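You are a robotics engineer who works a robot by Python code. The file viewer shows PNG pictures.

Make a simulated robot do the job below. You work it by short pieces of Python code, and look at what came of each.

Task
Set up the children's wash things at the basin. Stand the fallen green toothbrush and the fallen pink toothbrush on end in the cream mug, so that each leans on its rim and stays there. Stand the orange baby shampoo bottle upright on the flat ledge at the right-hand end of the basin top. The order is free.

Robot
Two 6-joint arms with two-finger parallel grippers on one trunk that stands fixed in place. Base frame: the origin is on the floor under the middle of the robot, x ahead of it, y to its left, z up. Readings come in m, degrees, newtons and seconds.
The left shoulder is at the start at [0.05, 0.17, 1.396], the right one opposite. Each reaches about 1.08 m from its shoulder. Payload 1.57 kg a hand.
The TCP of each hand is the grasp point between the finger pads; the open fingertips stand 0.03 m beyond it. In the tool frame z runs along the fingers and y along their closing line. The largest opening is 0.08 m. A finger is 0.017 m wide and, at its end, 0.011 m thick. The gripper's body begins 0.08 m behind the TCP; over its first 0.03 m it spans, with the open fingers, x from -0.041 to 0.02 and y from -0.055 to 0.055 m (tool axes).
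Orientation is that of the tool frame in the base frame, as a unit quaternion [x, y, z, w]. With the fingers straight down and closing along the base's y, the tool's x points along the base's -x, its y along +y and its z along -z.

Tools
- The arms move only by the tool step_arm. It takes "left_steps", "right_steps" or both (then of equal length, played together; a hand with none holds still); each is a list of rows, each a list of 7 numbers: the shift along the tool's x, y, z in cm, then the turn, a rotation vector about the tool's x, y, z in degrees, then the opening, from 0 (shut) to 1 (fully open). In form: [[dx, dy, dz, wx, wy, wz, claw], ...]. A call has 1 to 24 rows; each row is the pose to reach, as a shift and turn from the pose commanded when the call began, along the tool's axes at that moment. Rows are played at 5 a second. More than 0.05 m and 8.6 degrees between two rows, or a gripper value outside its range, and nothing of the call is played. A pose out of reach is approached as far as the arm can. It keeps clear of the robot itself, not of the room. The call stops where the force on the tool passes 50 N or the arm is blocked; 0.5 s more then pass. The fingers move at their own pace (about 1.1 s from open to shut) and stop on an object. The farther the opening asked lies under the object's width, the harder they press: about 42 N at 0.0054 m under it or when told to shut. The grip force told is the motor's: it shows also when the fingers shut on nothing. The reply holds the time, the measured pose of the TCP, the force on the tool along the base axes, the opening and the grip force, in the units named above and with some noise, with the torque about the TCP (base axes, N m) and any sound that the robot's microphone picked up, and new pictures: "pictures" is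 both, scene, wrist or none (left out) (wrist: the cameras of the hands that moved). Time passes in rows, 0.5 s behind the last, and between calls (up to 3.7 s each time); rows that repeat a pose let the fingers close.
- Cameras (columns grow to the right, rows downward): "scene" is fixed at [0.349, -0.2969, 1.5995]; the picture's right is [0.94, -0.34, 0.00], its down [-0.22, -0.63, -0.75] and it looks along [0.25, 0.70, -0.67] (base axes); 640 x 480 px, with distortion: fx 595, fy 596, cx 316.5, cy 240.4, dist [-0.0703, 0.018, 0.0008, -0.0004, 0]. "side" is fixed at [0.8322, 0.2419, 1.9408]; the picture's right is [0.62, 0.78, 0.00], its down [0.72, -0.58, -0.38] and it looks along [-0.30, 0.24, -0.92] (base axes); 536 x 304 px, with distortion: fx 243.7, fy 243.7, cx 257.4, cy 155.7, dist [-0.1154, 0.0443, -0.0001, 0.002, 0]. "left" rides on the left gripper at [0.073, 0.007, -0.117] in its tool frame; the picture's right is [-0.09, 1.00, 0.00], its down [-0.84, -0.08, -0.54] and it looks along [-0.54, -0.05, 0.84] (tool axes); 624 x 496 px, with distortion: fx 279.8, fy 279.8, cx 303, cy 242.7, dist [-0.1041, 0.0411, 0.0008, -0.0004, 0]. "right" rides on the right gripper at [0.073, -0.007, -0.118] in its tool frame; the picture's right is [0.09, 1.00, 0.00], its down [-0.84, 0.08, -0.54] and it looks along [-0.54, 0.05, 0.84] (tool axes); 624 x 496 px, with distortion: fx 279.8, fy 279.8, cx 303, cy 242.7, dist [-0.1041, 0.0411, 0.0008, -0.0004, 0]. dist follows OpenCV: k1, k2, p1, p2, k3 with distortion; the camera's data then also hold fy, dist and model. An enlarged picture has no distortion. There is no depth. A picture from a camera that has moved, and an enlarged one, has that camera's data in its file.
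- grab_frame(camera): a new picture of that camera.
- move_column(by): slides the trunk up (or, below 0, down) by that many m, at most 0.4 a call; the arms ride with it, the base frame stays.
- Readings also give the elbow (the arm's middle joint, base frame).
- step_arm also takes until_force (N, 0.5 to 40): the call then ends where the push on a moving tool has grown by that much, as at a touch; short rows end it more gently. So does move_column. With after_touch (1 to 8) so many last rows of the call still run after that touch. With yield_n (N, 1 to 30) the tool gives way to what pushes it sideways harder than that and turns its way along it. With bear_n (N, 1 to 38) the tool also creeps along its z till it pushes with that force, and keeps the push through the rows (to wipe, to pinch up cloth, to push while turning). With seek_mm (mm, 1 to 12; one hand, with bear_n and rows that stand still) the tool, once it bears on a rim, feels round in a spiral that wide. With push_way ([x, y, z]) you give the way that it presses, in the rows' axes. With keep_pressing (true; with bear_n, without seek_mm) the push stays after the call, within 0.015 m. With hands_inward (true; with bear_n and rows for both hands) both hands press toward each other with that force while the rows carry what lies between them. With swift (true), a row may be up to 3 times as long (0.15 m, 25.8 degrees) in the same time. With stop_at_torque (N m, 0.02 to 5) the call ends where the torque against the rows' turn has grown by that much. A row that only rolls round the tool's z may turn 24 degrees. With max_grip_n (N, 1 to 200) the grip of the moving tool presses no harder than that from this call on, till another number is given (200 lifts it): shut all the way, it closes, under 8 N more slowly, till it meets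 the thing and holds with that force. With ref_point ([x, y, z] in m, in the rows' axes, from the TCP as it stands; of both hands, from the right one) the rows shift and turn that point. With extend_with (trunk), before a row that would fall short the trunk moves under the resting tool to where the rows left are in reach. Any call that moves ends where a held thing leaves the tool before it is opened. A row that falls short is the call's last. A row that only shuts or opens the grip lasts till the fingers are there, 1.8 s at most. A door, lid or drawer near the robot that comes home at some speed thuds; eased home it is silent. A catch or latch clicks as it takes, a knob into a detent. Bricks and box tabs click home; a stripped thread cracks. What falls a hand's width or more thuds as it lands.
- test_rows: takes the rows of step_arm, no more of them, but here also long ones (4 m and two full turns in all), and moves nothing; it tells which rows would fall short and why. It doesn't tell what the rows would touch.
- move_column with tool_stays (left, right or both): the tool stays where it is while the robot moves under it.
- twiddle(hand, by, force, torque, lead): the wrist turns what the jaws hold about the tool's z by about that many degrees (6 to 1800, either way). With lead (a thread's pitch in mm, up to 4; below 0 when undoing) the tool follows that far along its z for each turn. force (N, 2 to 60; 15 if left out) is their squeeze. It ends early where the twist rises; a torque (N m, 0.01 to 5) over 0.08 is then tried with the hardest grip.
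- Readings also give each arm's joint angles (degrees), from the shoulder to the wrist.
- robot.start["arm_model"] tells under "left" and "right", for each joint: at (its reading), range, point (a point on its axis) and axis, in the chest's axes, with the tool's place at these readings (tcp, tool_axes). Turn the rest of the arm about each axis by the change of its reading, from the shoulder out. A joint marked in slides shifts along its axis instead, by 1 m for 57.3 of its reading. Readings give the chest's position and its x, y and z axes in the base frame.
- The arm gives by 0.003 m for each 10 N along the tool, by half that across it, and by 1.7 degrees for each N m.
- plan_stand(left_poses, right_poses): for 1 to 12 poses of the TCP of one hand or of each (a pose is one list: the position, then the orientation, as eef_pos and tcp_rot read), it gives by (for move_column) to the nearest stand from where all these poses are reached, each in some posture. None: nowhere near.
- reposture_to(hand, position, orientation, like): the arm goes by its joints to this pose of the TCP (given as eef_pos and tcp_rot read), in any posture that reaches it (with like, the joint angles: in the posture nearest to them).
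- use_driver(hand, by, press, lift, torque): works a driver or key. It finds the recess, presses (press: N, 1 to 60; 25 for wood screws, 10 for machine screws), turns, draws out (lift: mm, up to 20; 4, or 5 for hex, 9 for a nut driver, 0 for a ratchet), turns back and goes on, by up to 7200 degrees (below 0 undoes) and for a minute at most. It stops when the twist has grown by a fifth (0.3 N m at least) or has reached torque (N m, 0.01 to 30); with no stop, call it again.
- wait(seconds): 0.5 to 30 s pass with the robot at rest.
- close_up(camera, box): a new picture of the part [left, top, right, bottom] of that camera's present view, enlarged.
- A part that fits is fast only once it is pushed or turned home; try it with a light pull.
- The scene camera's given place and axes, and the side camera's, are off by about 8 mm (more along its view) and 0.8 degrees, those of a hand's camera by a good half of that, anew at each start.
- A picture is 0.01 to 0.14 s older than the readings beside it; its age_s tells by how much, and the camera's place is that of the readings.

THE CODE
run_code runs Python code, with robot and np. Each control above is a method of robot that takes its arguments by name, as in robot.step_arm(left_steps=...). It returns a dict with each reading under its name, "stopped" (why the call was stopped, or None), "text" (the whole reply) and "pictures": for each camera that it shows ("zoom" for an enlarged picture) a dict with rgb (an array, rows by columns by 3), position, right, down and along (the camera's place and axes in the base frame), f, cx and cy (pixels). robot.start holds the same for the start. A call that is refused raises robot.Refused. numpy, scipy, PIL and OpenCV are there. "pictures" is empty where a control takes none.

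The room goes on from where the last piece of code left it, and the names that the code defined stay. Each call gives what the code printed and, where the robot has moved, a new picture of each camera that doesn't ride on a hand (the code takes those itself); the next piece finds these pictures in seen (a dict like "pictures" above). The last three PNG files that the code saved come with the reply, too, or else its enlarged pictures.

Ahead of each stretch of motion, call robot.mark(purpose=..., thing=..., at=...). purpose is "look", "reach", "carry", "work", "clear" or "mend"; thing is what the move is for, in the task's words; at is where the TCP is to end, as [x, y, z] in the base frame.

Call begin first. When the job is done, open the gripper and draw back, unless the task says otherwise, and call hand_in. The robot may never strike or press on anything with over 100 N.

Request:
begin()

```text
The code runs in /workdir/runs/start0.
time_s: 0.0
left_eef_pos: [0.7939, 0.1707, 1.1739]
left_tcp_rot: [0.0, 1.0, 0.001, -0.001]
left_wrist_force: [0.1, 0.3, -0.2]
left_torque: [0.01, 0.01, -0.02]
left_width: 0.0802
left_grip_force: 0.1
left_joint angles: [0.0, 0.0, 9.0, 10.7, 0.0, -90.0, 0.0]
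left_elbow: [0.6927, 0.171, 1.3972]
right_eef_pos: [0.7525, 0.0682, 1.1746]
right_tcp_rot: [0.0, 1.0, 0.0, 0.0]
right_wrist_force: [0.0, -0.5, 0.1]
right_torque: [0.02, 0.0, 0.03]
right_width: 0.08
right_grip_force: 0.1
right_joint angles: [-18.8, 0.0, 7.7, 11.8, 0.0, -90.0, 18.8]
right_elbow: [0.6583, 0.0373, 1.3964]
trunk travel left (down, up): [-0.901, 0.069]
chest position: [0.0017, 0.0003, 1.394]
chest axes: [[1.0, -0.0002, -0.0009], [0.0002, 1.0, -0.0003], [0.0009, 0.0003, 1.0]]
at 0 s; pictures: scene, side
```

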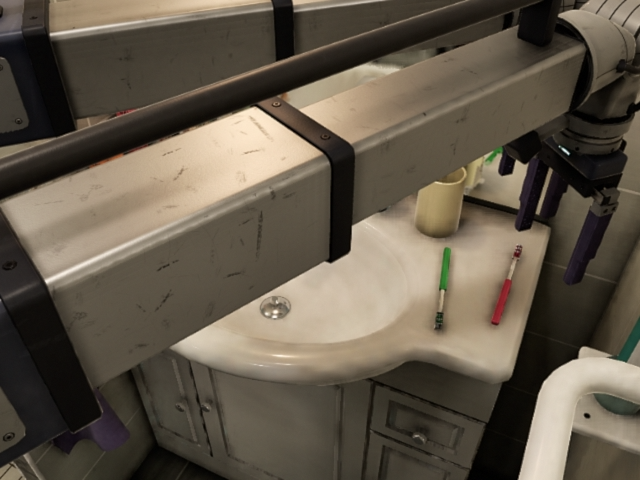

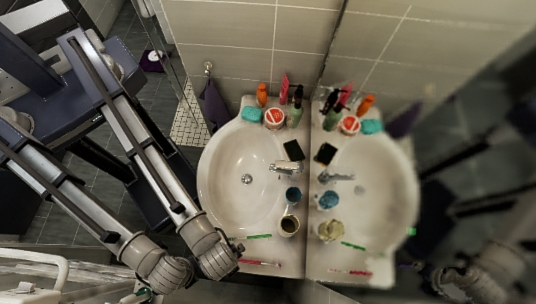

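```python
import json
from PIL import Image
print({k:(v if k not in('pictures','text') else '...') for k,v in robot.start.items()})
for c,p in robot.start['pictures'].items():
    print(c,{k:v for k,v in p.items() if k!='rgb'})
def save(p,name,s=1):
    im=Image.fromarray(p['rgb'] if isinstance(p,dict) else p)
    if s!=1: im=im.resize((int(im.width*s),int(im.height*s)),Image.LANCZOS)
    im.save(name)
L0=robot.grab_frame(camera='left'); R0=robot.grab_frame(camera='right')
print(L0['text'],L0['pictures'].keys())
save(L0['pictures']['left'],'l0.png',1.5);save(R0['pictures']['right'],'r0.png',1.5)
z=robot.close_up(camera='side',box=[180,60,360,300]); save(z['pictures']['zoom'],'z0.png')
print({k:v for k,v in z['pictures']['zoom'].items() if k!='rgb'},z['pictures']['zoom']['rgb'].shape)
```

```text
{'stopped': None, 'text': '...', 'time_s': 0.0, 'left_eef_pos': [0.7939, 0.1707, 1.1739], 'left_tcp_rot': [0.0, 1.0, 0.001, -0.001], 'left_wrist_force': [0.1, 0.3, -0.2], 'left_torque': [0.01, 0.01, -0.02], 'left_width': 0.0802, 'left_grip_force': 0.1, 'left_joint angles': [0.0, 0.0, 9.0, 10.7, 0.0, -90.0, 0.0], 'left_elbow': [0.6927, 0.171, 1.3972], 'right_eef_pos': [0.7525, 0.0682, 1.1746], 'right_tcp_rot': [0.0, 1.0, 0.0, 0.0], 'right_wrist_force': [0.0, -0.5, 0.1], 'right_torque': [0.02, 0.0, 0.03], 'right_width': 0.08, 'right_grip_force': 0.1, 'right_joint angles': [-18.8, 0.0, 7.7, 11.8, 0.0, -90.0, 18.8], 'right_elbow': [0.6583, 0.0373, 1.3964], 'trunk travel left (down, up)': [-0.901, 0.069], 'chest position': [0.0017, 0.0003, 1.394], 'chest axes': [[1.0, -0.0002, -0.0009], [0.0002, 1.0, -0.0003], [0.0009, 0.0003, 1.0]], 'pictures': '...', 'arm_model': {'left': {'at': [0.0, 0.0, 8.97, 10.66, 0.0, -90.01, 0.0], 'range': [[-107.0, 107.0], [0.0, 0.0], [0.0, 14.0], [0.0, 14.0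], [-164.0, 164.0], [-115.0, 115.0], [-172.0, 172.0]], 'point': [[0.0489, 0.1696, -0.1092], [0.0488, 0.1695, 0.0008], [0.4854, 0.1695, 0.0012], [0.6914, 0.1695, 0.0013], [0.6914, 0.1695, 0.0013], [0.7914, 0.1695, 0.0014], [0.7914, 0.1696, -0.0636]], 'axis': [[-0.0009, -0.0003, 1.0], [0.0, 0.0, 0.0], [1.0, 0.0, 0.0009], [1.0, 0.0, 0.0009], [-1.0, 0.0, -0.0009], [0.0, -1.0, -0.0004], [-0.0008, -0.0004, 1.0]], 'slides': [False, False, True, True, False, False, False], 'tcp': [0.7915, 0.1696, -0.2186], 'tool_axes': [[-1.0, 0.0, -0.0008], [0.0, 1.0, 0.0004], [0.0008, 0.0004, -1.0]]}, 'right': {'at': [-18.83, 0.0, 7.67, 11.81, 0.0, -90.0, 18.84], 'range': [[-107.0, 107.0], [0.0, 0.0], [0.0, 14.0], [0.0, 14.0], [-164.0, 164.0], [-115.0, 115.0], [-172.0, 172.0]], 'point': [[0.0489, -0.1704, -0.1093], [0.0488, -0.1705, 0.0007], [0.4406, -0.0369, 0.0011], [0.6546, 0.0361, 0.0013], [0.6546, 0.0361, 0.0013], [0.7492, 0.0683, 0.0014], [0.7493, 0.0683, -0.0636]], 'axis': [[0.0009, 0.0003, -1.0], [0.0, 0.0, 0.0], [0.9465, 0.3227, 0.0009], [0.9465, 0.3227, 0.0009], [0.9465, 0.3227, 0.0009], [0.3227, -0.9465, 0.0], [0.0009, 0.0003, -1.0]], 'slides': [False, False, True, True, False, False, False], 'tcp': [0.7494, 0.0684, -0.2186], 'tool_axes': [[-1.0, 0.0002, -0.0009], [0.0002, 1.0, 0.0003], [0.0009, 0.0003, -1.0]]}}}
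scene {'position': array([ 0.349 , -0.2969,  1.5995]), 'right': array([ 0.9414, -0.3372,  0.    ]), 'down': array([-0.2245, -0.6268, -0.7461]), 'along': array([ 0.2516,  0.7024, -0.6658]), 'f': 595.0, 'cx': 316.5, 'cy': 240.4, 'fy': 596.0, 'dist': array([-0.0703,  0.018 ,  0.0008, -0.0004,  0.    ]), 'model': 'radial', 'age_s': 0.074}
right {'position': array([0.6772, 0.0619, 1.2912]), 'right': array([-9.160e-02,  9.958e-01,  6.000e-04]), 'down': array([0.8377, 0.0767, 0.5408]), 'along': array([ 0.5384,  0.0501, -0.8412]), 'f': 279.8, 'cx': 303.0, 'cy': 242.7, 'fy': 279.8, 'dist': array([-0.1041,  0.0411,  0.0008, -0.0004,  0.    ]), 'model': 'radial', 'age_s': 0.082}
left {'position': array([0.7192, 0.1775, 1.2914]), 'right': array([0.0937, 0.9956, 0.    ]), 'down': array([ 0.837 , -0.0788,  0.5414]), 'along': array([ 0.5391, -0.0507, -0.8408]), 'f': 279.8, 'cx': 303.0, 'cy': 242.7, 'fy': 279.8, 'dist': array([-0.1041,  0.0411,  0.0008, -0.0004,  0.    ]), 'model': 'radial', 'age_s': 0.066}
side {'position': array([0.8322, 0.2419, 1.9408]), 'right': array([0.6234, 0.7819, 0.    ]), 'down': array([ 0.7227, -0.5761, -0.3819]), 'along': array([-0.2987,  0.2381, -0.9242]), 'f': 243.7, 'cx': 257.4, 'cy': 155.7, 'fy': 243.7, 'dist': array([-1.154e-01,  4.430e-02, -1.000e-04,  2.000e-03,  0.000e+00]), 'model': 'radial', 'age_s': 0.081}
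taken dict_keys(['left'])
{'position': array([0.8322, 0.2419, 1.9408]), 'right': array([0.6234, 0.7819, 0.    ]), 'down': array([ 0.7227, -0.5761, -0.3819]), 'along': array([-0.2987,  0.2381, -0.9242]), 'f': 297.4, 'cx': 251.9, 'cy': 120.7, 'age_s': 0.081} (306, 536, 3)
at 0 s; pictures: l0.png, r0.png, z0.png
```

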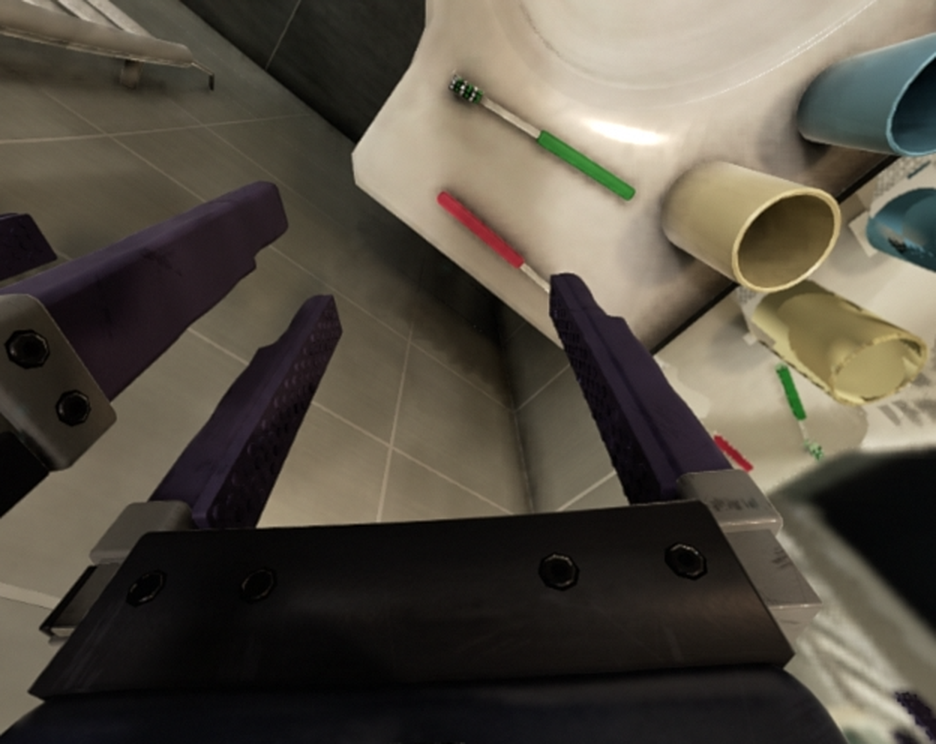

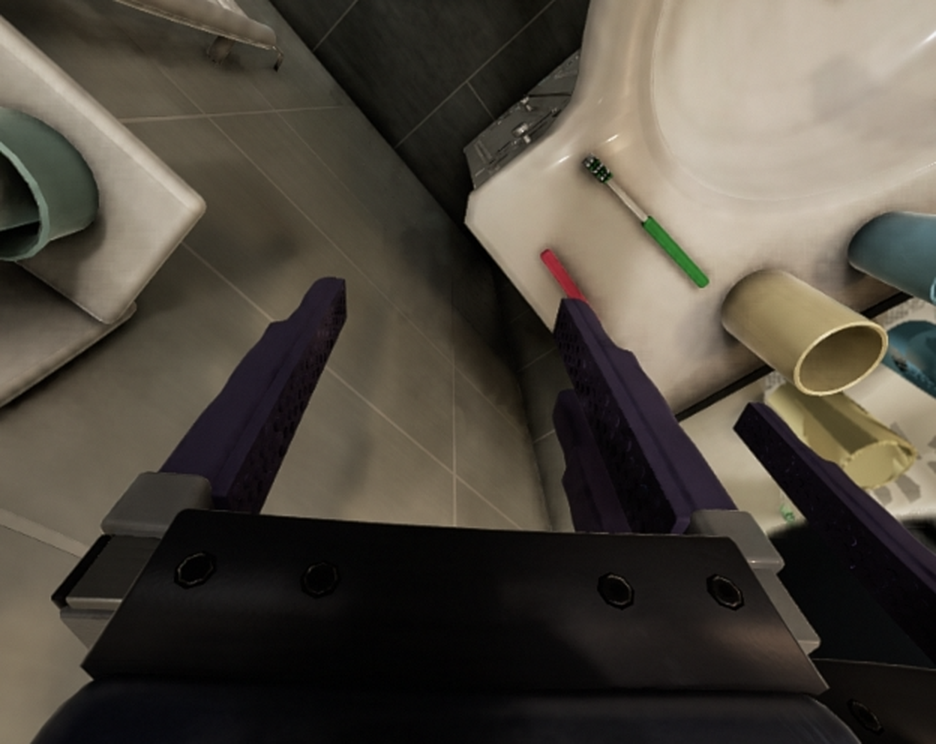

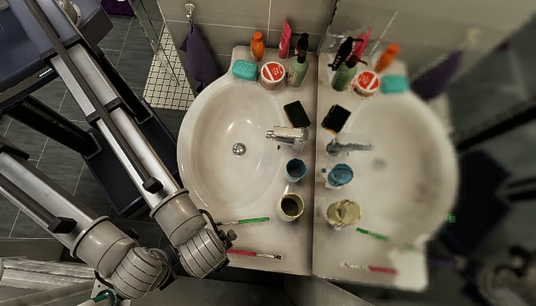

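```python
Z={}
def cu(cam,box,name,s=2):
    z=robot.close_up(camera=cam,box=box)['pictures']['zoom']; Z[name]=z; save(z,name+'.png',s); print(name,z['rgb'].shape,z['f'],z['cx'],z['cy']); return z
cu('side',[225,65,325,145],'s1');cu('side',[215,190,335,290],'s2');cu('scene',[380,130,580,400],'c1',1.5)
```

```text
s1 (306, 536, 3) 909.2 200.7 346.1
s2 (306, 536, 3) 706.7 215.0 -99.9
c1 (480, 640, 3) 1041.3 50.4 196.2
at 0 s; pictures: s1.png, s2.png, c1.png
```

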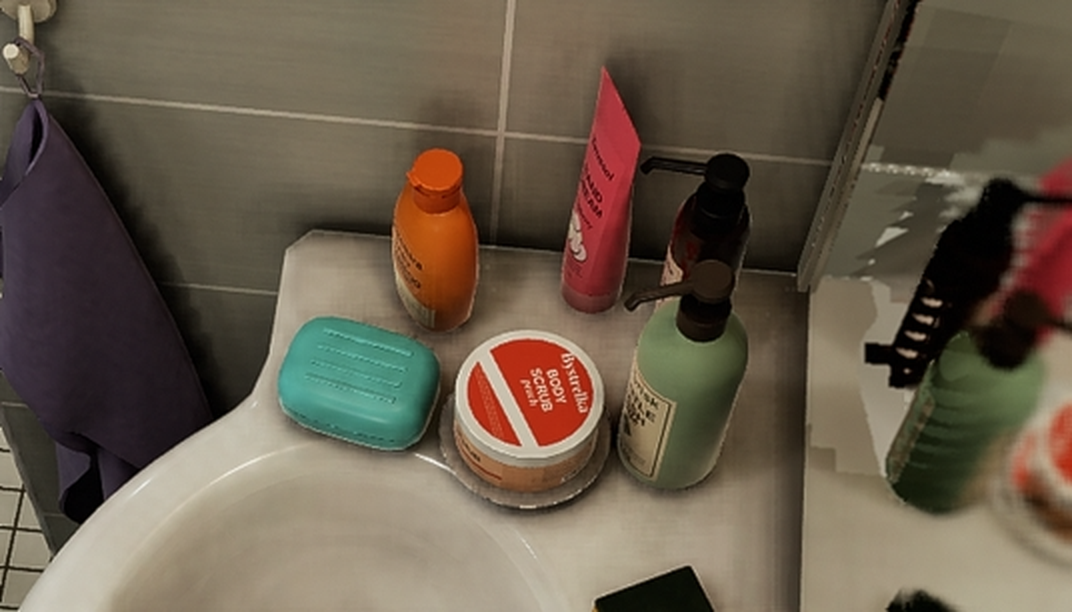

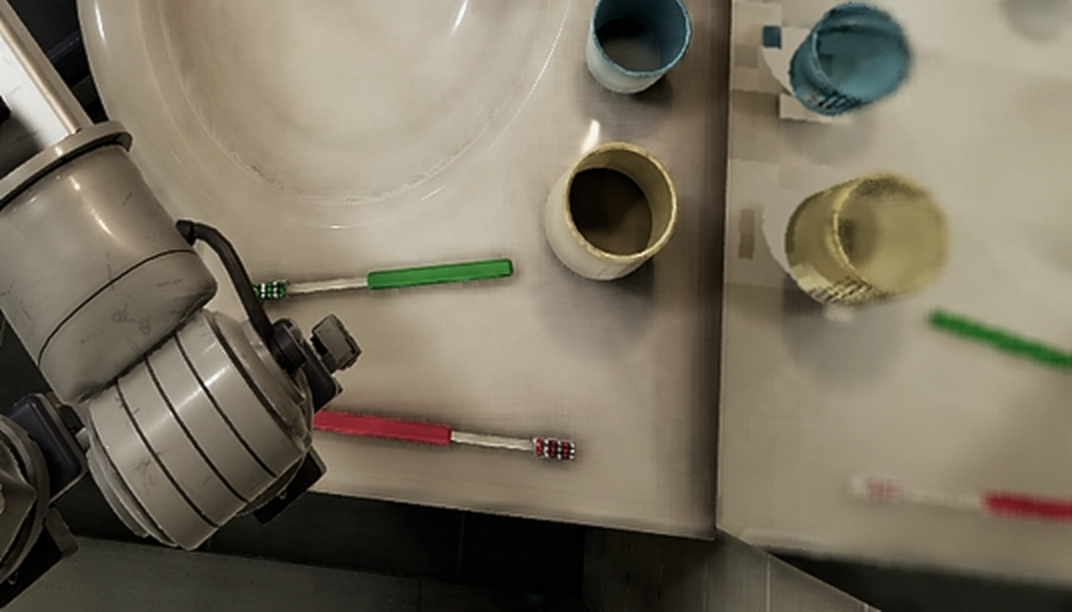

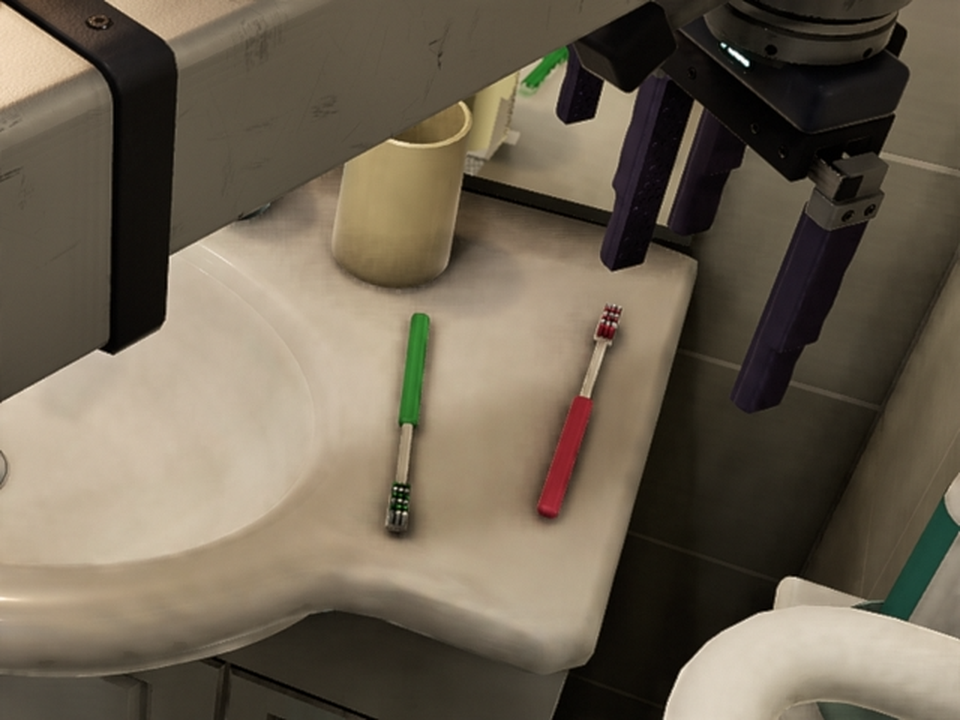

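```python
cu('left',[270,30,450,210],'l1',1.5);cu('left',[420,80,590,220],'l2',1.5);cu('right',[340,80,610,280],'r1',1.5)
```

```text
l1 (497, 624, 3) 713.9 155.6 580.4
l2 (497, 624, 3) 920.3 -390.3 572.7
r1 (497, 624, 3) 598.5 -79.6 391.1
at 0 s; pictures: l1.png, l2.png, r1.png
```

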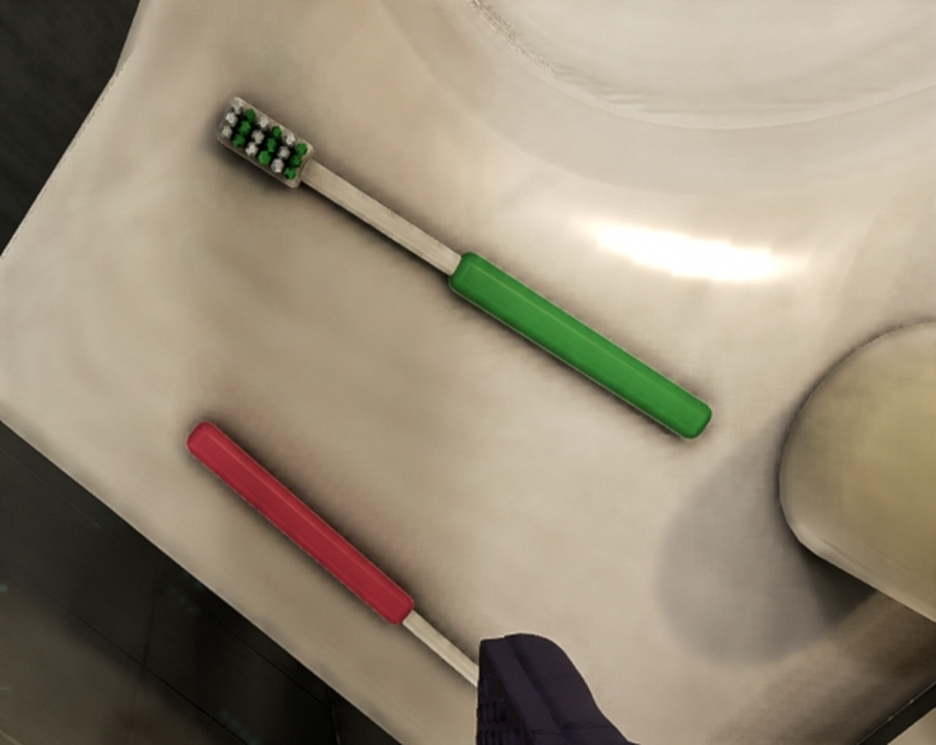

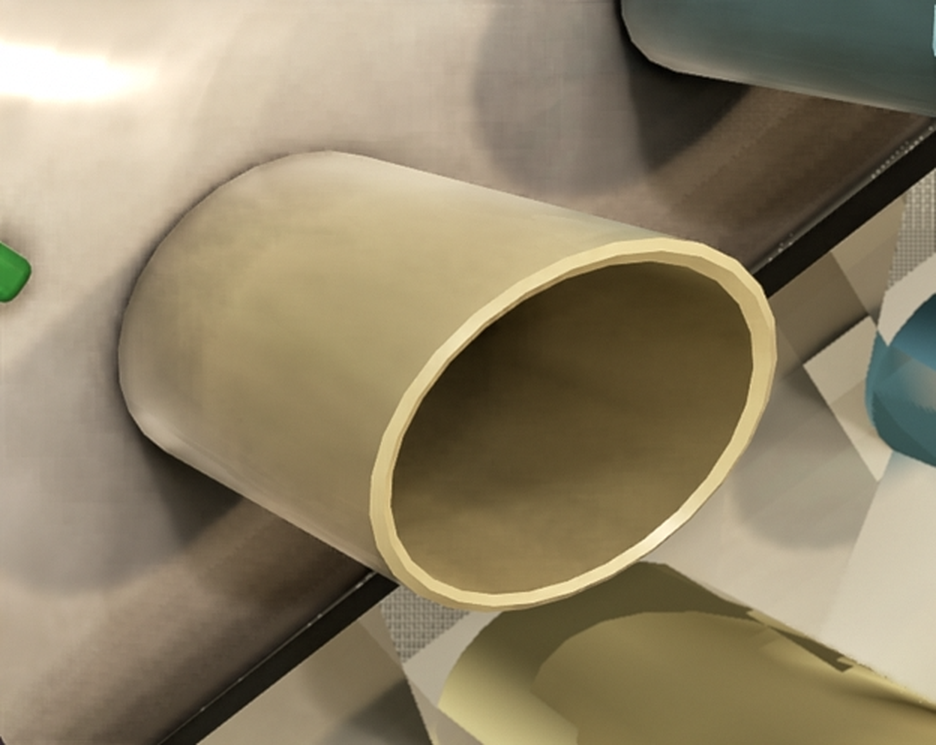

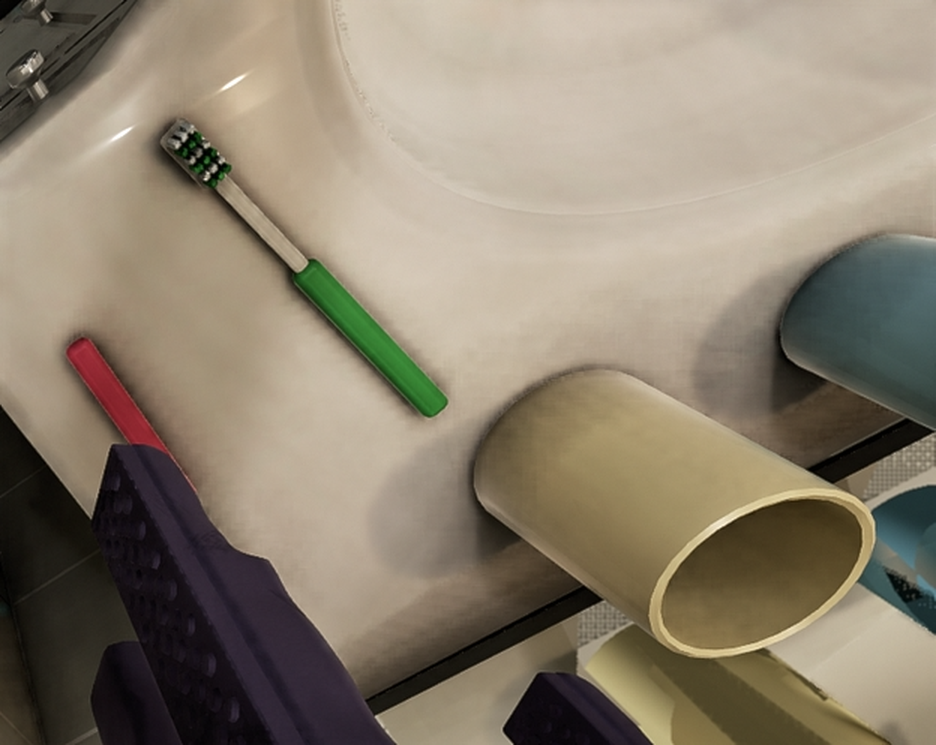

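```python
import cv2
from scipy.spatial.transform import Rotation as Ro
from scipy.optimize import least_squares
np.set_printoptions(precision=4,suppress=True,linewidth=160)
SC={'s1':2,'s2':2,'c1':1.5,'l1':1.5,'l2':1.5,'r1':1.5}
for c in ['scene','side']: Z[c]=robot.start['pictures'][c]; SC[c]=1
Z['l0']=L0['pictures']['left'];Z['r0']=R0['pictures']['right'];SC['l0']=SC['r0']=1.5
def ray(n,u,v):
    p=Z[n]; s=SC[n]; u=(u+.5)/s-.5; v=(v+.5)/s-.5
    if 'dist' in p:
        K=np.array([[p['f'],0,p['cx']],[0,p['fy'],p['cy']],[0,0,1]])
        x,y=cv2.undistortPointsIter(np.array([[[u,v]]],float),K,np.array(p['dist']),None,None,(3,50,1e-9))[0,0]
    else: x,y=(u-p['cx'])/p['f'],(v-p['cy'])/p['f']
    d=p['along']+x*p['right']+y*p['down']; return np.array(p['position']),d/np.linalg.norm(d)
def proj(n,P):
    p=Z[n]; s=SC[n]; q=np.atleast_2d(P)-p['position']
    x=q@p['right']/(q@p['along']); y=q@p['down']/(q@p['along'])
    if 'dist' in p:
        k1,k2,p1,p2,k3=p['dist']; r=x*x+y*y; g=1+k1*r+k2*r*r
        x,y=x*g+2*p1*x*y+p2*(r+2*x*x), y*g+p1*(r+2*y*y)+2*p2*x*y
    uv=np.c_[p['f']*x+p['cx'],p.get('fy',p['f'])*y+p['cy']]
    return ((uv+.5)*s-.5).squeeze()
def tri(*obs):
    A=np.zeros((3,3));b=np.zeros(3);rs=[ray(*o) for o in obs]
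    for o,d in rs:
        M=np.eye(3)-np.outer(d,d);A+=M;b+=M@o
    P=np.linalg.solve(A,b)
    return P,np.array([np.linalg.norm(np.cross(P-o,d)) for o,d in rs])
def onz(n,u,v,z):
    o,d=ray(n,u,v); return o+d*(z-o[2])/d[2]
pts={
'g_butt':[('l1',702,424),('r1',440,410),('c1',421,315),('s2',513,267)],
'g_neck':[('l1',458,268),('r1',304,267),('c1',409,423),('s2',369,281)],
'g_head':[('l1',305,171),('r1',223,182),('c1',402,487),('s2',288,289)],
'p_butt':[('l1',196,432),('r1',76,343),('c1',547,515)],
'p_neck':[('l1',406,613),('c1',582,398),('s2',450,435)],
'p_tip':[('c1',612,312),('s2',576,450)],
'mug_top':[('l2',573,425),('r1',762,573),('s2',621,200)],
}
for k,o in pts.items():
    print(k,*tri(*o))
    if len(o)>2 and o[1][0]=='r1': print('    LR',*tri(*o[:2]))
```

```text
g_butt [0.8068 0.3296 0.9109] [0.0058 0.0043 0.0065 0.0046]
    LR [0.8033 0.3267 0.9091] [0.0015 0.0015]
g_neck [0.7518 0.2455 0.9148] [0.0041 0.0048 0.005  0.005 ]
    LR [0.7494 0.245  0.9074] [0.0009 0.0009]
g_head [0.722  0.1996 0.9203] [0.0036 0.0031 0.0034 0.0044]
    LR [0.7196 0.1982 0.918 ] [0.0009 0.0009]
p_butt [0.7888 0.1558 0.9192] [0.0036 0.0024 0.0044]
    LR [0.7898 0.1579 0.9063] [0.0008 0.0008]
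p_neck [0.8623 0.23   0.9148] [0.0064 0.0043 0.0035]
p_tip [0.9248 0.2902 0.9188] [0.0027 0.0027]
mug_top [0.8217 0.4058 1.0062] [0.0025 0.0015 0.001 ]
    LR [0.8193 0.4015 1.0108] [0.0019 0.0019]
at 0 s; pictures: none, as the robot has not moved
```

```python
cu('side',[0,150,270,304],'s3',2);SC['s3']=2
cu('side',[0,0,270,154],'s4',2);SC['s4']=2
cu('scene',[460,0,640,300],'c2',2);SC['c2']=2
```

```text
s3 (306, 536, 3) 445.3 512.3 12.7
s4 (306, 536, 3) 445.3 512.3 307.5
c2 (480, 640, 3) 925.4 116.1 385.6
at 0 s; pictures: s3.png, s4.png, c2.png
```

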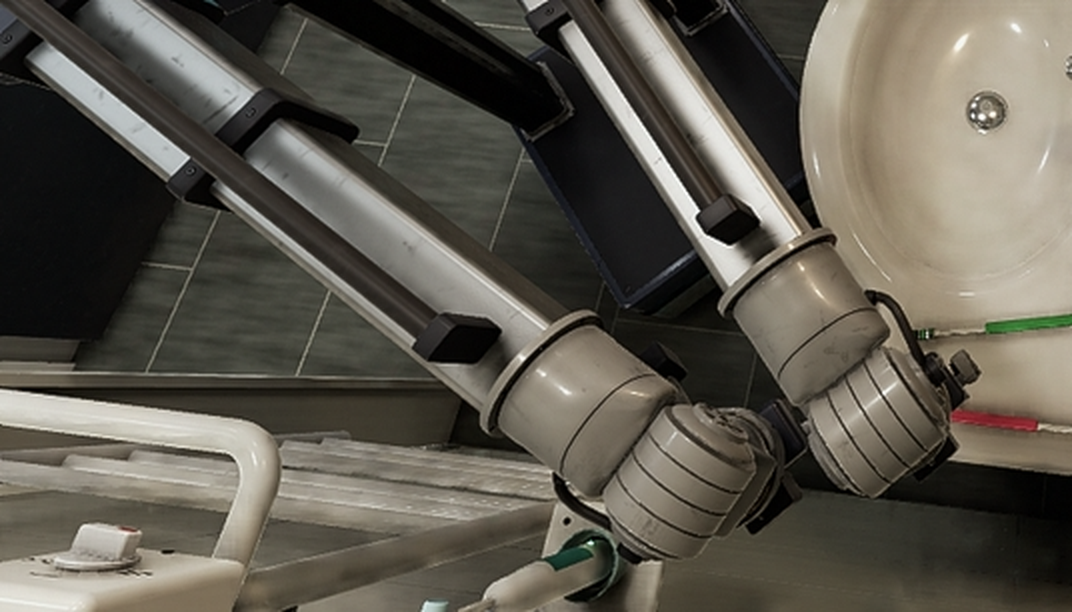

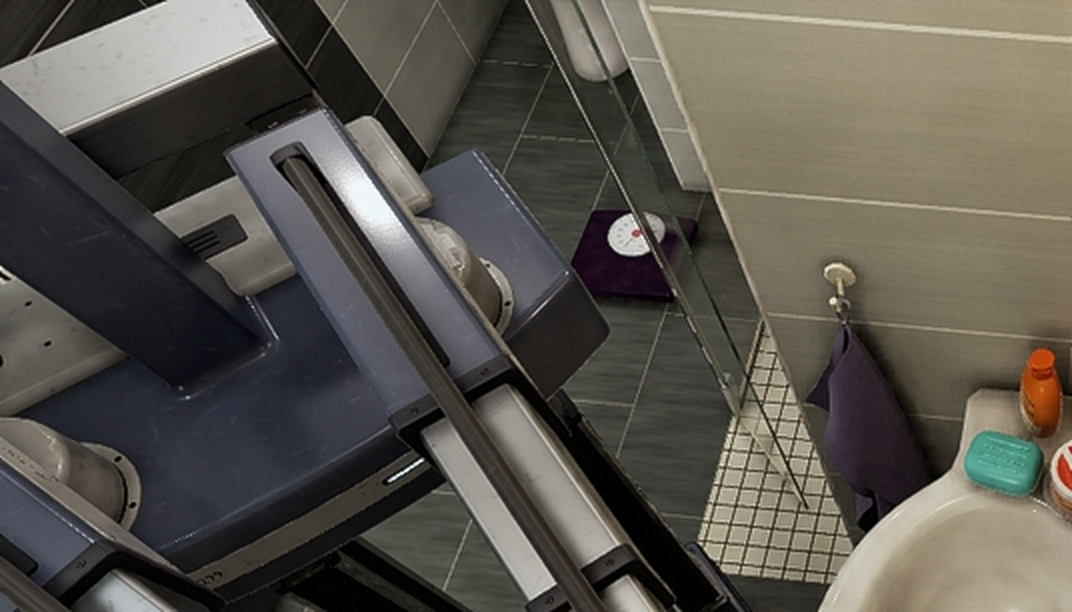

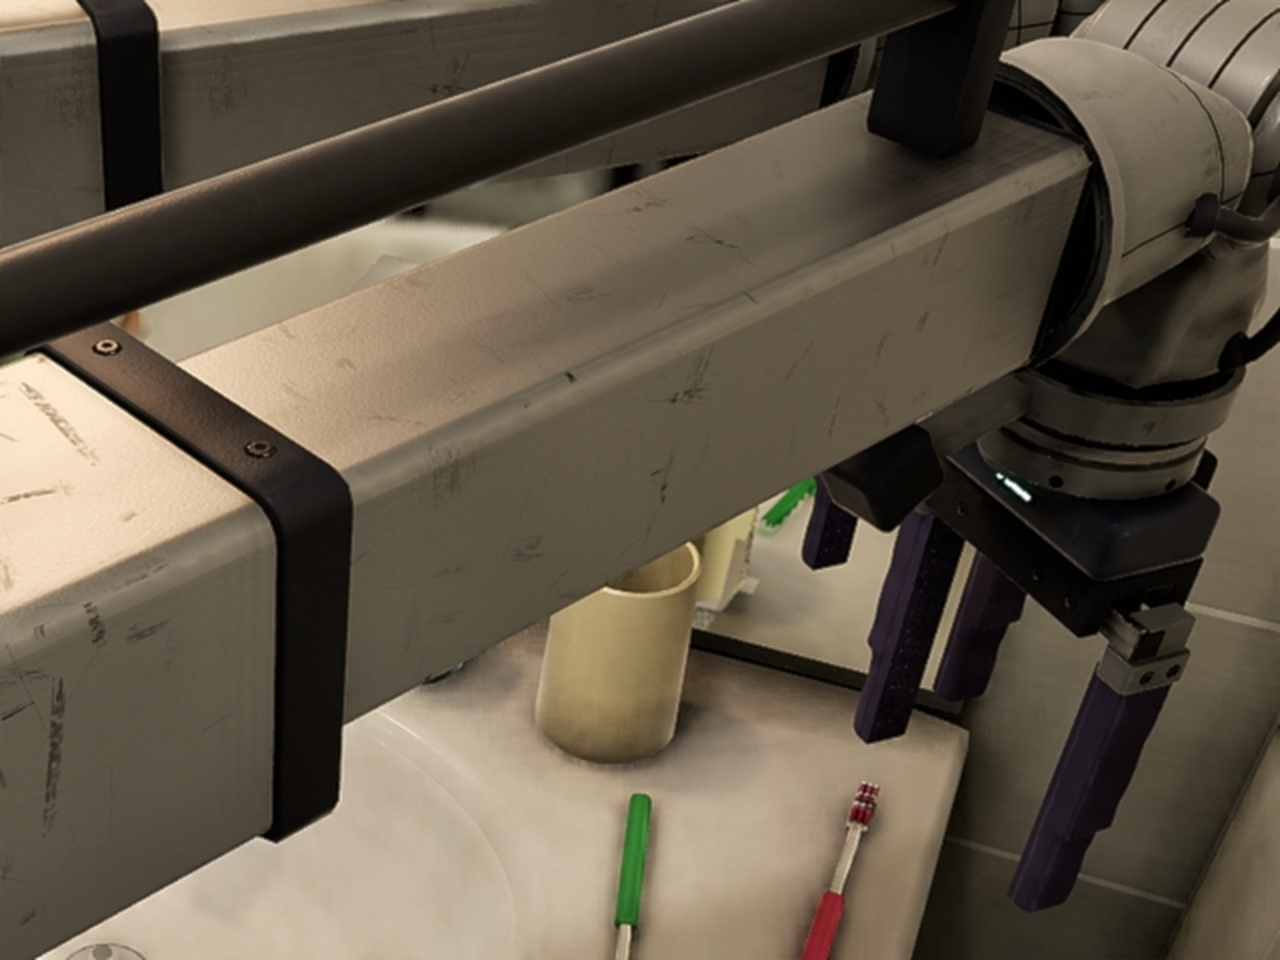

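```python
print('rail corner',*tri(('scene',563,385),('s3',252,440)))
print('shelf corner',*tri(('scene',581,349),('r0',205,207)))
print('shelf corner',*tri(('s3',556,502),('r0',205,207)))
print('shelf corner',*tri(('s3',556,502),('scene',581,349)))
print('teal',*tri(('s3',590,565),('r0',40,180)))
print('drain',*tri(('s3',986,111),('scene',275,306)))
print('back right corner',*tri(('s2',716,538),('c1',697,259)))
print('front right corner',*tri(('l0',355,185),('c1',590,655),('r0',467,222)))
z0=0.908
for n,u,v in [('s2',716,538),('s2',728,0),('s1',805,290),('s1',803,600),('s2',320,492),('s1',312,232),('s1',800,275),('c1',465,194),('c1',690,251),('l0',655,353),('l0',890,163)]:
    print(n,u,v,onz(n,u,v,z0))
for nm,u,v in [('bottle base',437,305),('soap',360,395),('scrub',527,440),('tube',590,285),('green',668,445)]:
    print(nm,onz('s1',u,v,z0))
for z in [1.04,1.06,1.08,1.1]: print(z,onz('s1',437,170,z),onz('s1',620,110,z))
```

```text
rail corner [ 0.5466 -0.1607  1.3155] [0.0006 0.0006]
shelf corner [ 0.7236 -0.0376  1.1204] [0.0035 0.0035]
shelf corner [ 0.6909 -0.0273  1.2121] [0.0399 0.0399]
shelf corner [ 0.6719 -0.0772  1.1918] [0.0008 0.0008]
teal [ 0.715  -0.1101  1.1116] [0.0022 0.0022]
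drain [0.5238 0.4203 0.784 ] [0.0012 0.0012]
back right corner [1.0223 0.3282 0.9052] [0.0026 0.0026]
front right corner [0.7754 0.0813 0.8931] [0.0011 0.0035 0.0024]
s2 716 538 [1.0199 0.3297 0.908 ]
s2 728 0 [0.763  0.5813 0.908 ]
s1 805 290 [0.4379 0.9049 0.908 ]
s1 803 600 [0.6061 0.7441 0.908 ]
s2 320 492 [0.8378 0.1445 0.908 ]
s1 312 232 [0.1924 0.673  0.908 ]
s1 800 275 [0.4269 0.9106 0.908 ]
c1 465 194 [0.9093 0.4405 0.908 ]
c1 690 251 [1.0223 0.3327 0.908 ]
l0 655 353 [0.9708 0.3736 0.908 ]
l0 890 163 [0.792  0.5526 0.908 ]
bottle base [0.2921 0.7027 0.908 ]
soap [0.3151 0.6187 0.908 ]
scrub [0.4098 0.6829 0.908 ]
tube [0.3442 0.7938 0.908 ]
green [0.4699 0.7523 0.908 ]
1.04 [0.2854 0.7051 1.04  ] [0.3205 0.8221 1.04  ]
1.06 [0.2975 0.6948 1.06  ] [0.3318 0.8093 1.06  ]
1.08 [0.3096 0.6845 1.08  ] [0.3432 0.7964 1.08  ]
1.1 [0.3218 0.6743 1.1   ] [0.3545 0.7835 1.1   ]
at 0 s; pictures: none, as the robot has not moved
```

```python
for kw in [dict(left_steps=[[0,0,4*i,0,0,0,1] for i in range(1,7)]),
           dict(left_steps=[[0,0,4*i,0,0,0,1] for i in range(1,7)],right_steps=[[5*i,-2*i,4*i,0,0,0,1] for i in range(1,7)]),
           dict(left_steps=[[0,0,4*i,0,0,0,1] for i in range(1,7)],right_steps=[[5*i,-2*i,0,0,0,0,1] for i in range(1,7)]),
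           dict(right_steps=[[5*i,-2*i,0,0,0,0,1] for i in range(1,8)])]:
    r=robot.test_rows(**kw); print({k:v for k,v in r.items() if k!='pictures'}); print()
```

```text
{'stopped': None, 'text': "left hand would fall short: row 1, 2, 3, 4, 5, 6 (row 1: the arm can't take that pose from this posture; short by 0.039 m and 0.0 degrees; no clear posture reaches the last pose from here; with extend_with the robot looks for a place from which the rows are in reach)", 'left hand would fall short': "row 1, 2, 3, 4, 5, 6 (row 1: the arm can't take that pose from this posture; short by 0.039 m and 0.0 degrees; no clear posture reaches the last pose from here; with extend_with the robot looks for a place from which the rows are in reach)"}

{'stopped': None, 'text': "left hand would fall short: row 1, 2, 3, 4, 5, 6 (row 1: the arm can't take that pose from this posture; short by 0.04 m and 0.0 degrees; no clear posture reaches the last pose from here; with extend_with the robot looks for a place from which the rows are in reach)\nright hand would fall short: row 1, 2, 3, 4, 5, 6 (row 1: the arm can't take that pose from this posture; short by 0.066 m and 0.0 degrees; no clear posture reaches the last pose from here; with extend_with the robot looks for a place from which the rows are in reach)", 'left hand would fall short': "row 1, 2, 3, 4, 5, 6 (row 1: the arm can't take that pose from this posture; short by 0.04 m and 0.0 degrees; no clear posture reaches the last pose from here; with extend_with the robot looks for a place from which the rows are in reach)", 'right hand would fall short': "row 1, 2, 3, 4, 5, 6 (row 1: the arm can't take that pose from this posture; short by 0.066 m and 0.0 degrees; no clear posture reaches the last pose from here; with extend_with the robot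 looks for a place from which the rows are in reach)"}

{'stopped': None, 'text': "left hand would fall short: row 1, 2, 3, 4, 5, 6 (row 1: the arm can't take that pose from this posture; short by 0.04 m and 0.0 degrees; no clear posture reaches the last pose from here; with extend_with the robot looks for a place from which the rows are in reach)", 'left hand would fall short': "row 1, 2, 3, 4, 5, 6 (row 1: the arm can't take that pose from this posture; short by 0.04 m and 0.0 degrees; no clear posture reaches the last pose from here; with extend_with the robot looks for a place from which the rows are in reach)"}

{'stopped': None, 'text': 'right hand would fall short: row 7 (row 7: joint 2, 3 at its end (1 is at the shoulder); short by 0.044 m and 0.0 degrees; no clear posture reaches the last pose from here; with extend_with the robot looks for a place from which the rows are in reach)', 'right hand would fall short': 'row 7 (row 7: joint 2, 3 at its end (1 is at the shoulder); short by 0.044 m and 0.0 degrees; no clear posture reaches the last pose from here; with extend_with the robot looks for a place from which the rows are in reach)'}
at 0 s; pictures: scene, side
```

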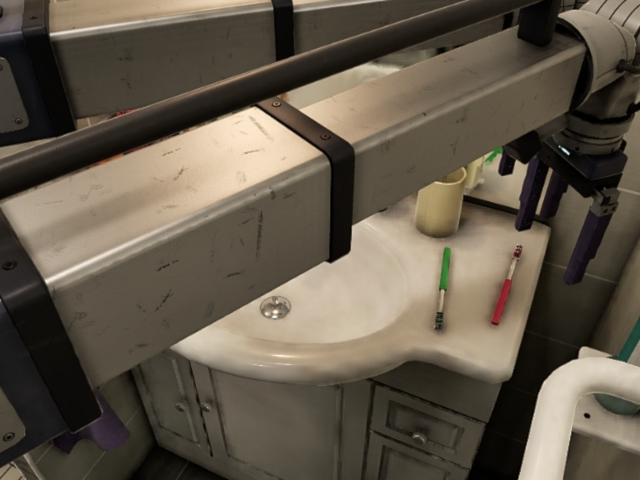

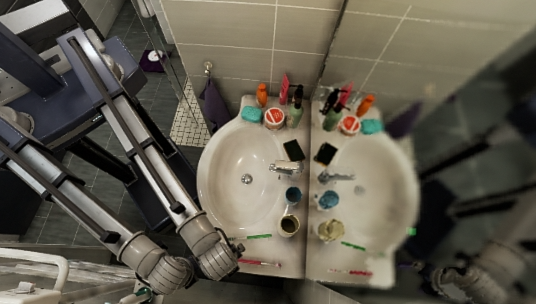

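```python
for dz in [0.2,0.5,1,2,-1]:
    print(dz,robot.test_rows(left_steps=[[0,0,dz,0,0,0,1]])['text'][:200])
LW=0.22
def rot_about_wrist(w):
    R=Ro.from_rotvec(w,degrees=True); d=R.apply([0,0,LW])-[0,0,LW]
    return [*(d*100),*w,1]
for w in [[0,-30,0],[0,-70,0],[30,0,0],[0,20,0],[20,-30,60]]:
    print(w,robot.test_rows(left_steps=[[float(x) for x in rot_about_wrist(np.array(w)*i/10)] for i in range(1,11)])['text'][:300])
print(robot.plan_stand(left_poses=[[0.87,0.24,0.94,0,1,0,0]]))
```

```text
0.2 every row is in reach
0.5 left hand would fall short: row 1 (row 1: the arm can't take that pose from this posture; short by 0.005 m and 0.0 degrees; no clear posture reaches the last pose from here; with extend_with the robot
1 left hand would fall short: row 1 (row 1: the arm can't take that pose from this posture; short by 0.01 m and 0.0 degrees; no clear posture reaches the last pose from here; with extend_with the robot 
2 left hand would fall short: row 1 (row 1: the arm can't take that pose from this posture; short by 0.02 m and 0.0 degrees; no clear posture reaches the last pose from here; with extend_with the robot 
-1 left hand would fall short: row 1 (row 1: the arm can't take that pose from this posture; short by 0.01 m and 0.0 degrees; no clear posture reaches the last pose from here; with extend_with the robot 
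[0, -30, 0] every row is in reach
[0, -70, 0] every row is in reach
[30, 0, 0] every row is in reach
[0, 20, 0] every row is in reach
[20, -30, 60] every row is in reach
{'stopped': None, 'text': 'by: None', 'by': None, 'pictures': {}}
at 0 s; pictures: scene, side
```

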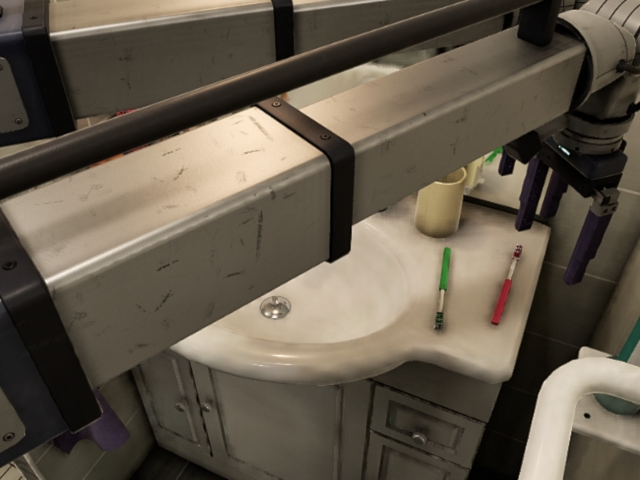

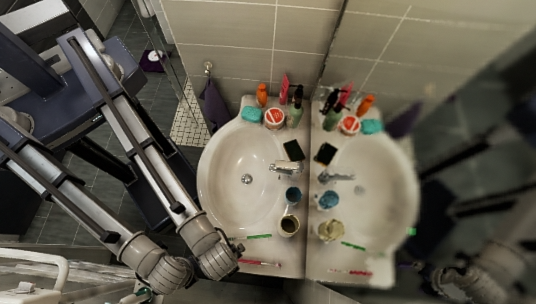

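```python
from scipy.spatial.transform import Slerp
S=dict(robot.start)
SH={'left':np.array([0.0506,0.170]),'right':np.array([0.0506,-0.170])}
U=np.array([1,-1,0])/2**.5; V=np.array([1,1,0])/2**.5
def uv(P): P=np.array(P); return np.array([P@U,P@V,P[2]])
def upd(r):
    S.update({k:v for k,v in r.items() if k!='pictures'}); return r
def pose(h='left'): return np.array(S[h+'_eef_pos']),Ro.from_quat(S[h+'_tcp_rot'])
def wrist(h='left'):
    p,R=pose(h); return p-R.apply([0,0,LW])
def Rz(a): return Ro.from_euler('z',a,degrees=True)
RD=Ro.from_quat([0,1,0,0])
def toolR(az,tilt=0,roll=0):
    # az: heading; tilt: from straight down toward the heading; roll about the fingers. camera on the rear/lower side
    return Rz(az)*Ro.from_euler('y',-tilt,degrees=True)*RD*Rz(roll)
def ease(n):
    t=np.arange(1,n+1)/n; return 0.25*t+0.75*(1-np.cos(np.pi*t))/2
def rows_from(h,Ws,Rs,cl):
    p0,R0_=pose(h); out=[]
    for W,R,c in zip(Ws,Rs,cl):
        p=W+R.apply([0,0,LW])
        out.append([float(x) for x in [*(R0_.inv().apply(p-p0)*100),*(R0_.inv()*R).as_rotvec(degrees=True),c]])
    return out
CL={'left':1.0,'right':1.0}
def line(h,Wxy,R1,c1,n):
    W0=wrist(h); _,R0_=pose(h); s=ease(n); W1=np.array([Wxy[0],Wxy[1],W0[2]])
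    sl=Slerp([0,1],Ro.concatenate([R0_,R1]))
    return rows_from(h,[W0+(W1-W0)*t for t in s],[sl(min(t,1)) for t in s],[CL[h]+(c1-CL[h])*t for t in s])
def show(r=None,h='left'):
    if r is not None: print('stopped:',r['stopped'],{k:v for k,v in r.items() if 'sound' in k or 'short' in k})
    for k in ['eef_pos','tcp_rot','wrist_force','torque','width','grip_force','joint angles']: print(' ',h,k,S[h+'_'+k])
    print('  t',S['time_s'],'chest',S['chest position'],'wrist',wrist(h))
POSE={}
def snap(name,box=None,s=1.5,cam='left'):
    if box is None:
        Z[name]=robot.grab_frame(camera=cam)['pictures'][cam]; save(Z[name],name+'.png',s)
    else: cu(cam,box,name,s)
    SC[name]=s; POSE[name]=pose(); CAM[name]=cam
CAM={'l0':'left','l1':'left','l2':'left','r0':'right','r1':'right','c1':'scene','c2':'scene','scene':'scene','side':'side','s1':'side','s2':'side','s3':'side','s4':'side'}
n=11
lr=line('left',[0.882,0.252],toolR(45.3),0.45,n)
rr=line('right',[0.443,-0.038],toolR(0),1,n)
print(robot.test_rows(left_steps=lr,right_steps=rr)['text'])
robot.mark(purpose='reach',thing='pink toothbrush',at=[0.882,0.252,0.937])
r=upd(robot.step_arm(left_steps=lr,right_steps=rr)); CL['left']=0.45
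print(r['text'])
snap('a0'); snap('a1',[220,60,400,260])
```

```text
every row is in reach
time_s: 3.7
left_eef_pos: [0.8795, 0.2514, 1.175]
left_tcp_rot: [-0.386, 0.922, -0.003, -0.001]
left_wrist_force: [0.8, 0.0, -0.6]
left_torque: [0.0, -0.01, 0.03]
left_width: 0.0363
left_grip_force: 0.0
left_joint angles: [5.7, 0.0, 11.6, 13.2, 0.3, -89.9, 39.7]
left_elbow: [0.7805, 0.2431, 1.3944]
right_eef_pos: [0.4422, -0.0362, 1.1744]
right_tcp_rot: [0.0, 1.0, 0.0, -0.001]
right_wrist_force: [0.0, -0.5, 0.5]
right_torque: [-0.03, 0.0, 0.02]
right_width: 0.08
right_grip_force: 0.1
right_joint angles: [-18.7, 0.0, 0.1, 0.7, 0.0, -90.1, 18.7]
right_elbow: [0.3457, -0.0699, 1.3952]
left joints allow a turn about the tool's z of: [210.0, -130.0]
right joints allow a turn about the tool's z of: [150.0, -190.0]
trunk travel left (down, up): [-0.901, 0.069]
chest position: [0.0013, 0.0002, 1.394]
chest axes: [[1.0, 0.0, -0.0006], [0.0, 1.0, -0.0003], [0.0006, 0.0003, 1.0]]
a1 (497, 624, 3) 662.0 294.0 455.1
at 4 s; pictures: scene, side, a0.png, a1.png
```

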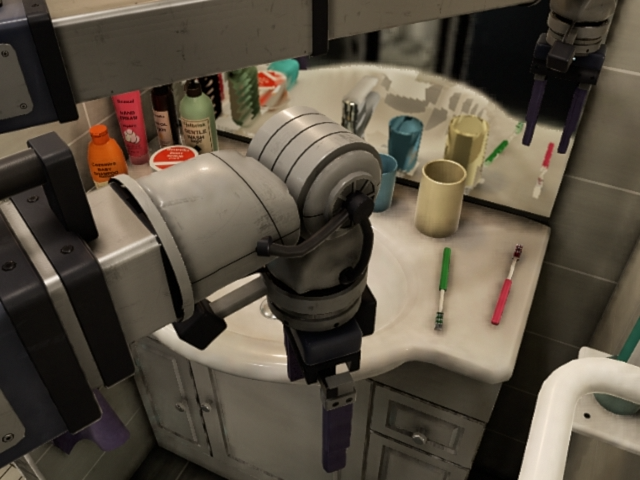

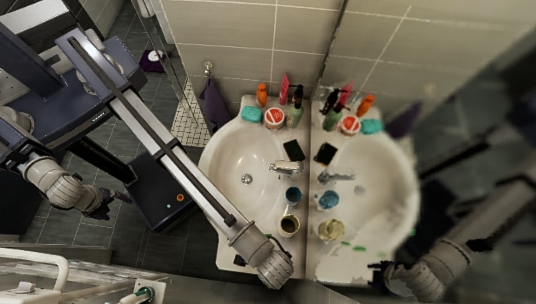

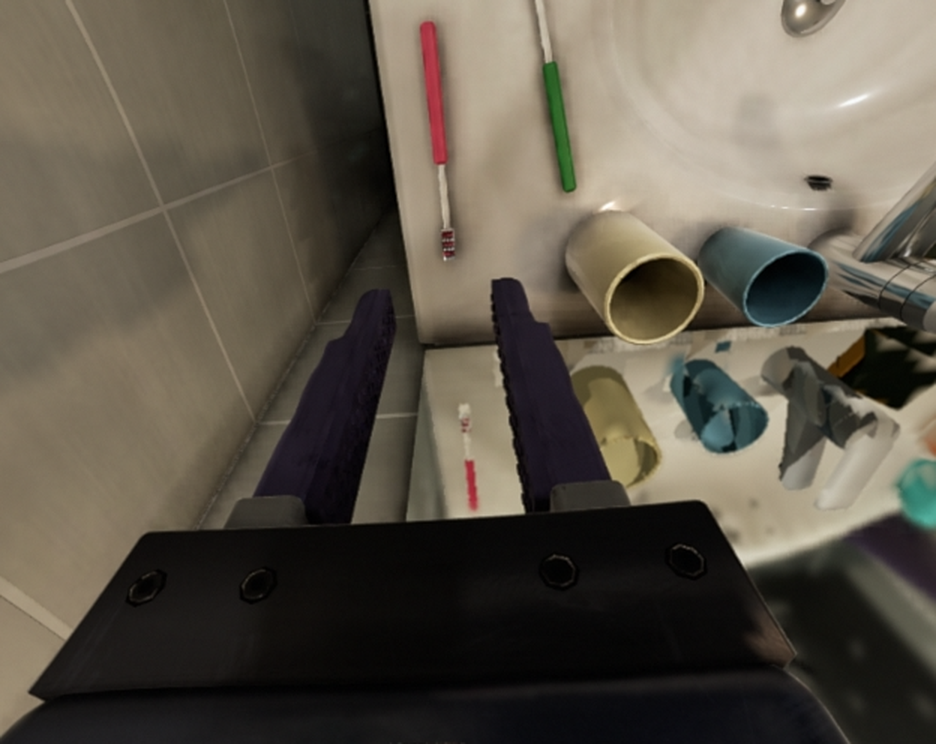

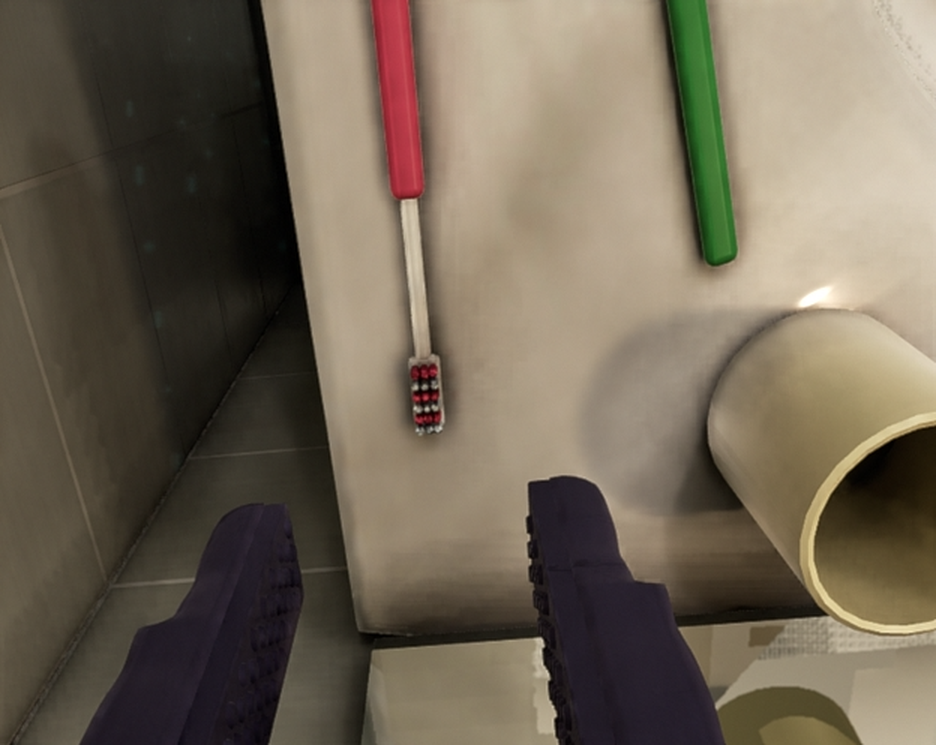

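```python
snap('c3',[70,70,240,200],1.5,'scene'); snap('c4',[370,140,530,260],1.5,'scene'); snap('a2',[260,0,560,240],2)
```

```text
c3 (480, 640, 3) 2150.6 911.6 626.0
c4 (480, 640, 3) 2344.2 -211.1 400.9
a2 (497, 624, 3) 540.3 89.8 501.8
at 4 s; pictures: c3.png, c4.png, a2.png
```

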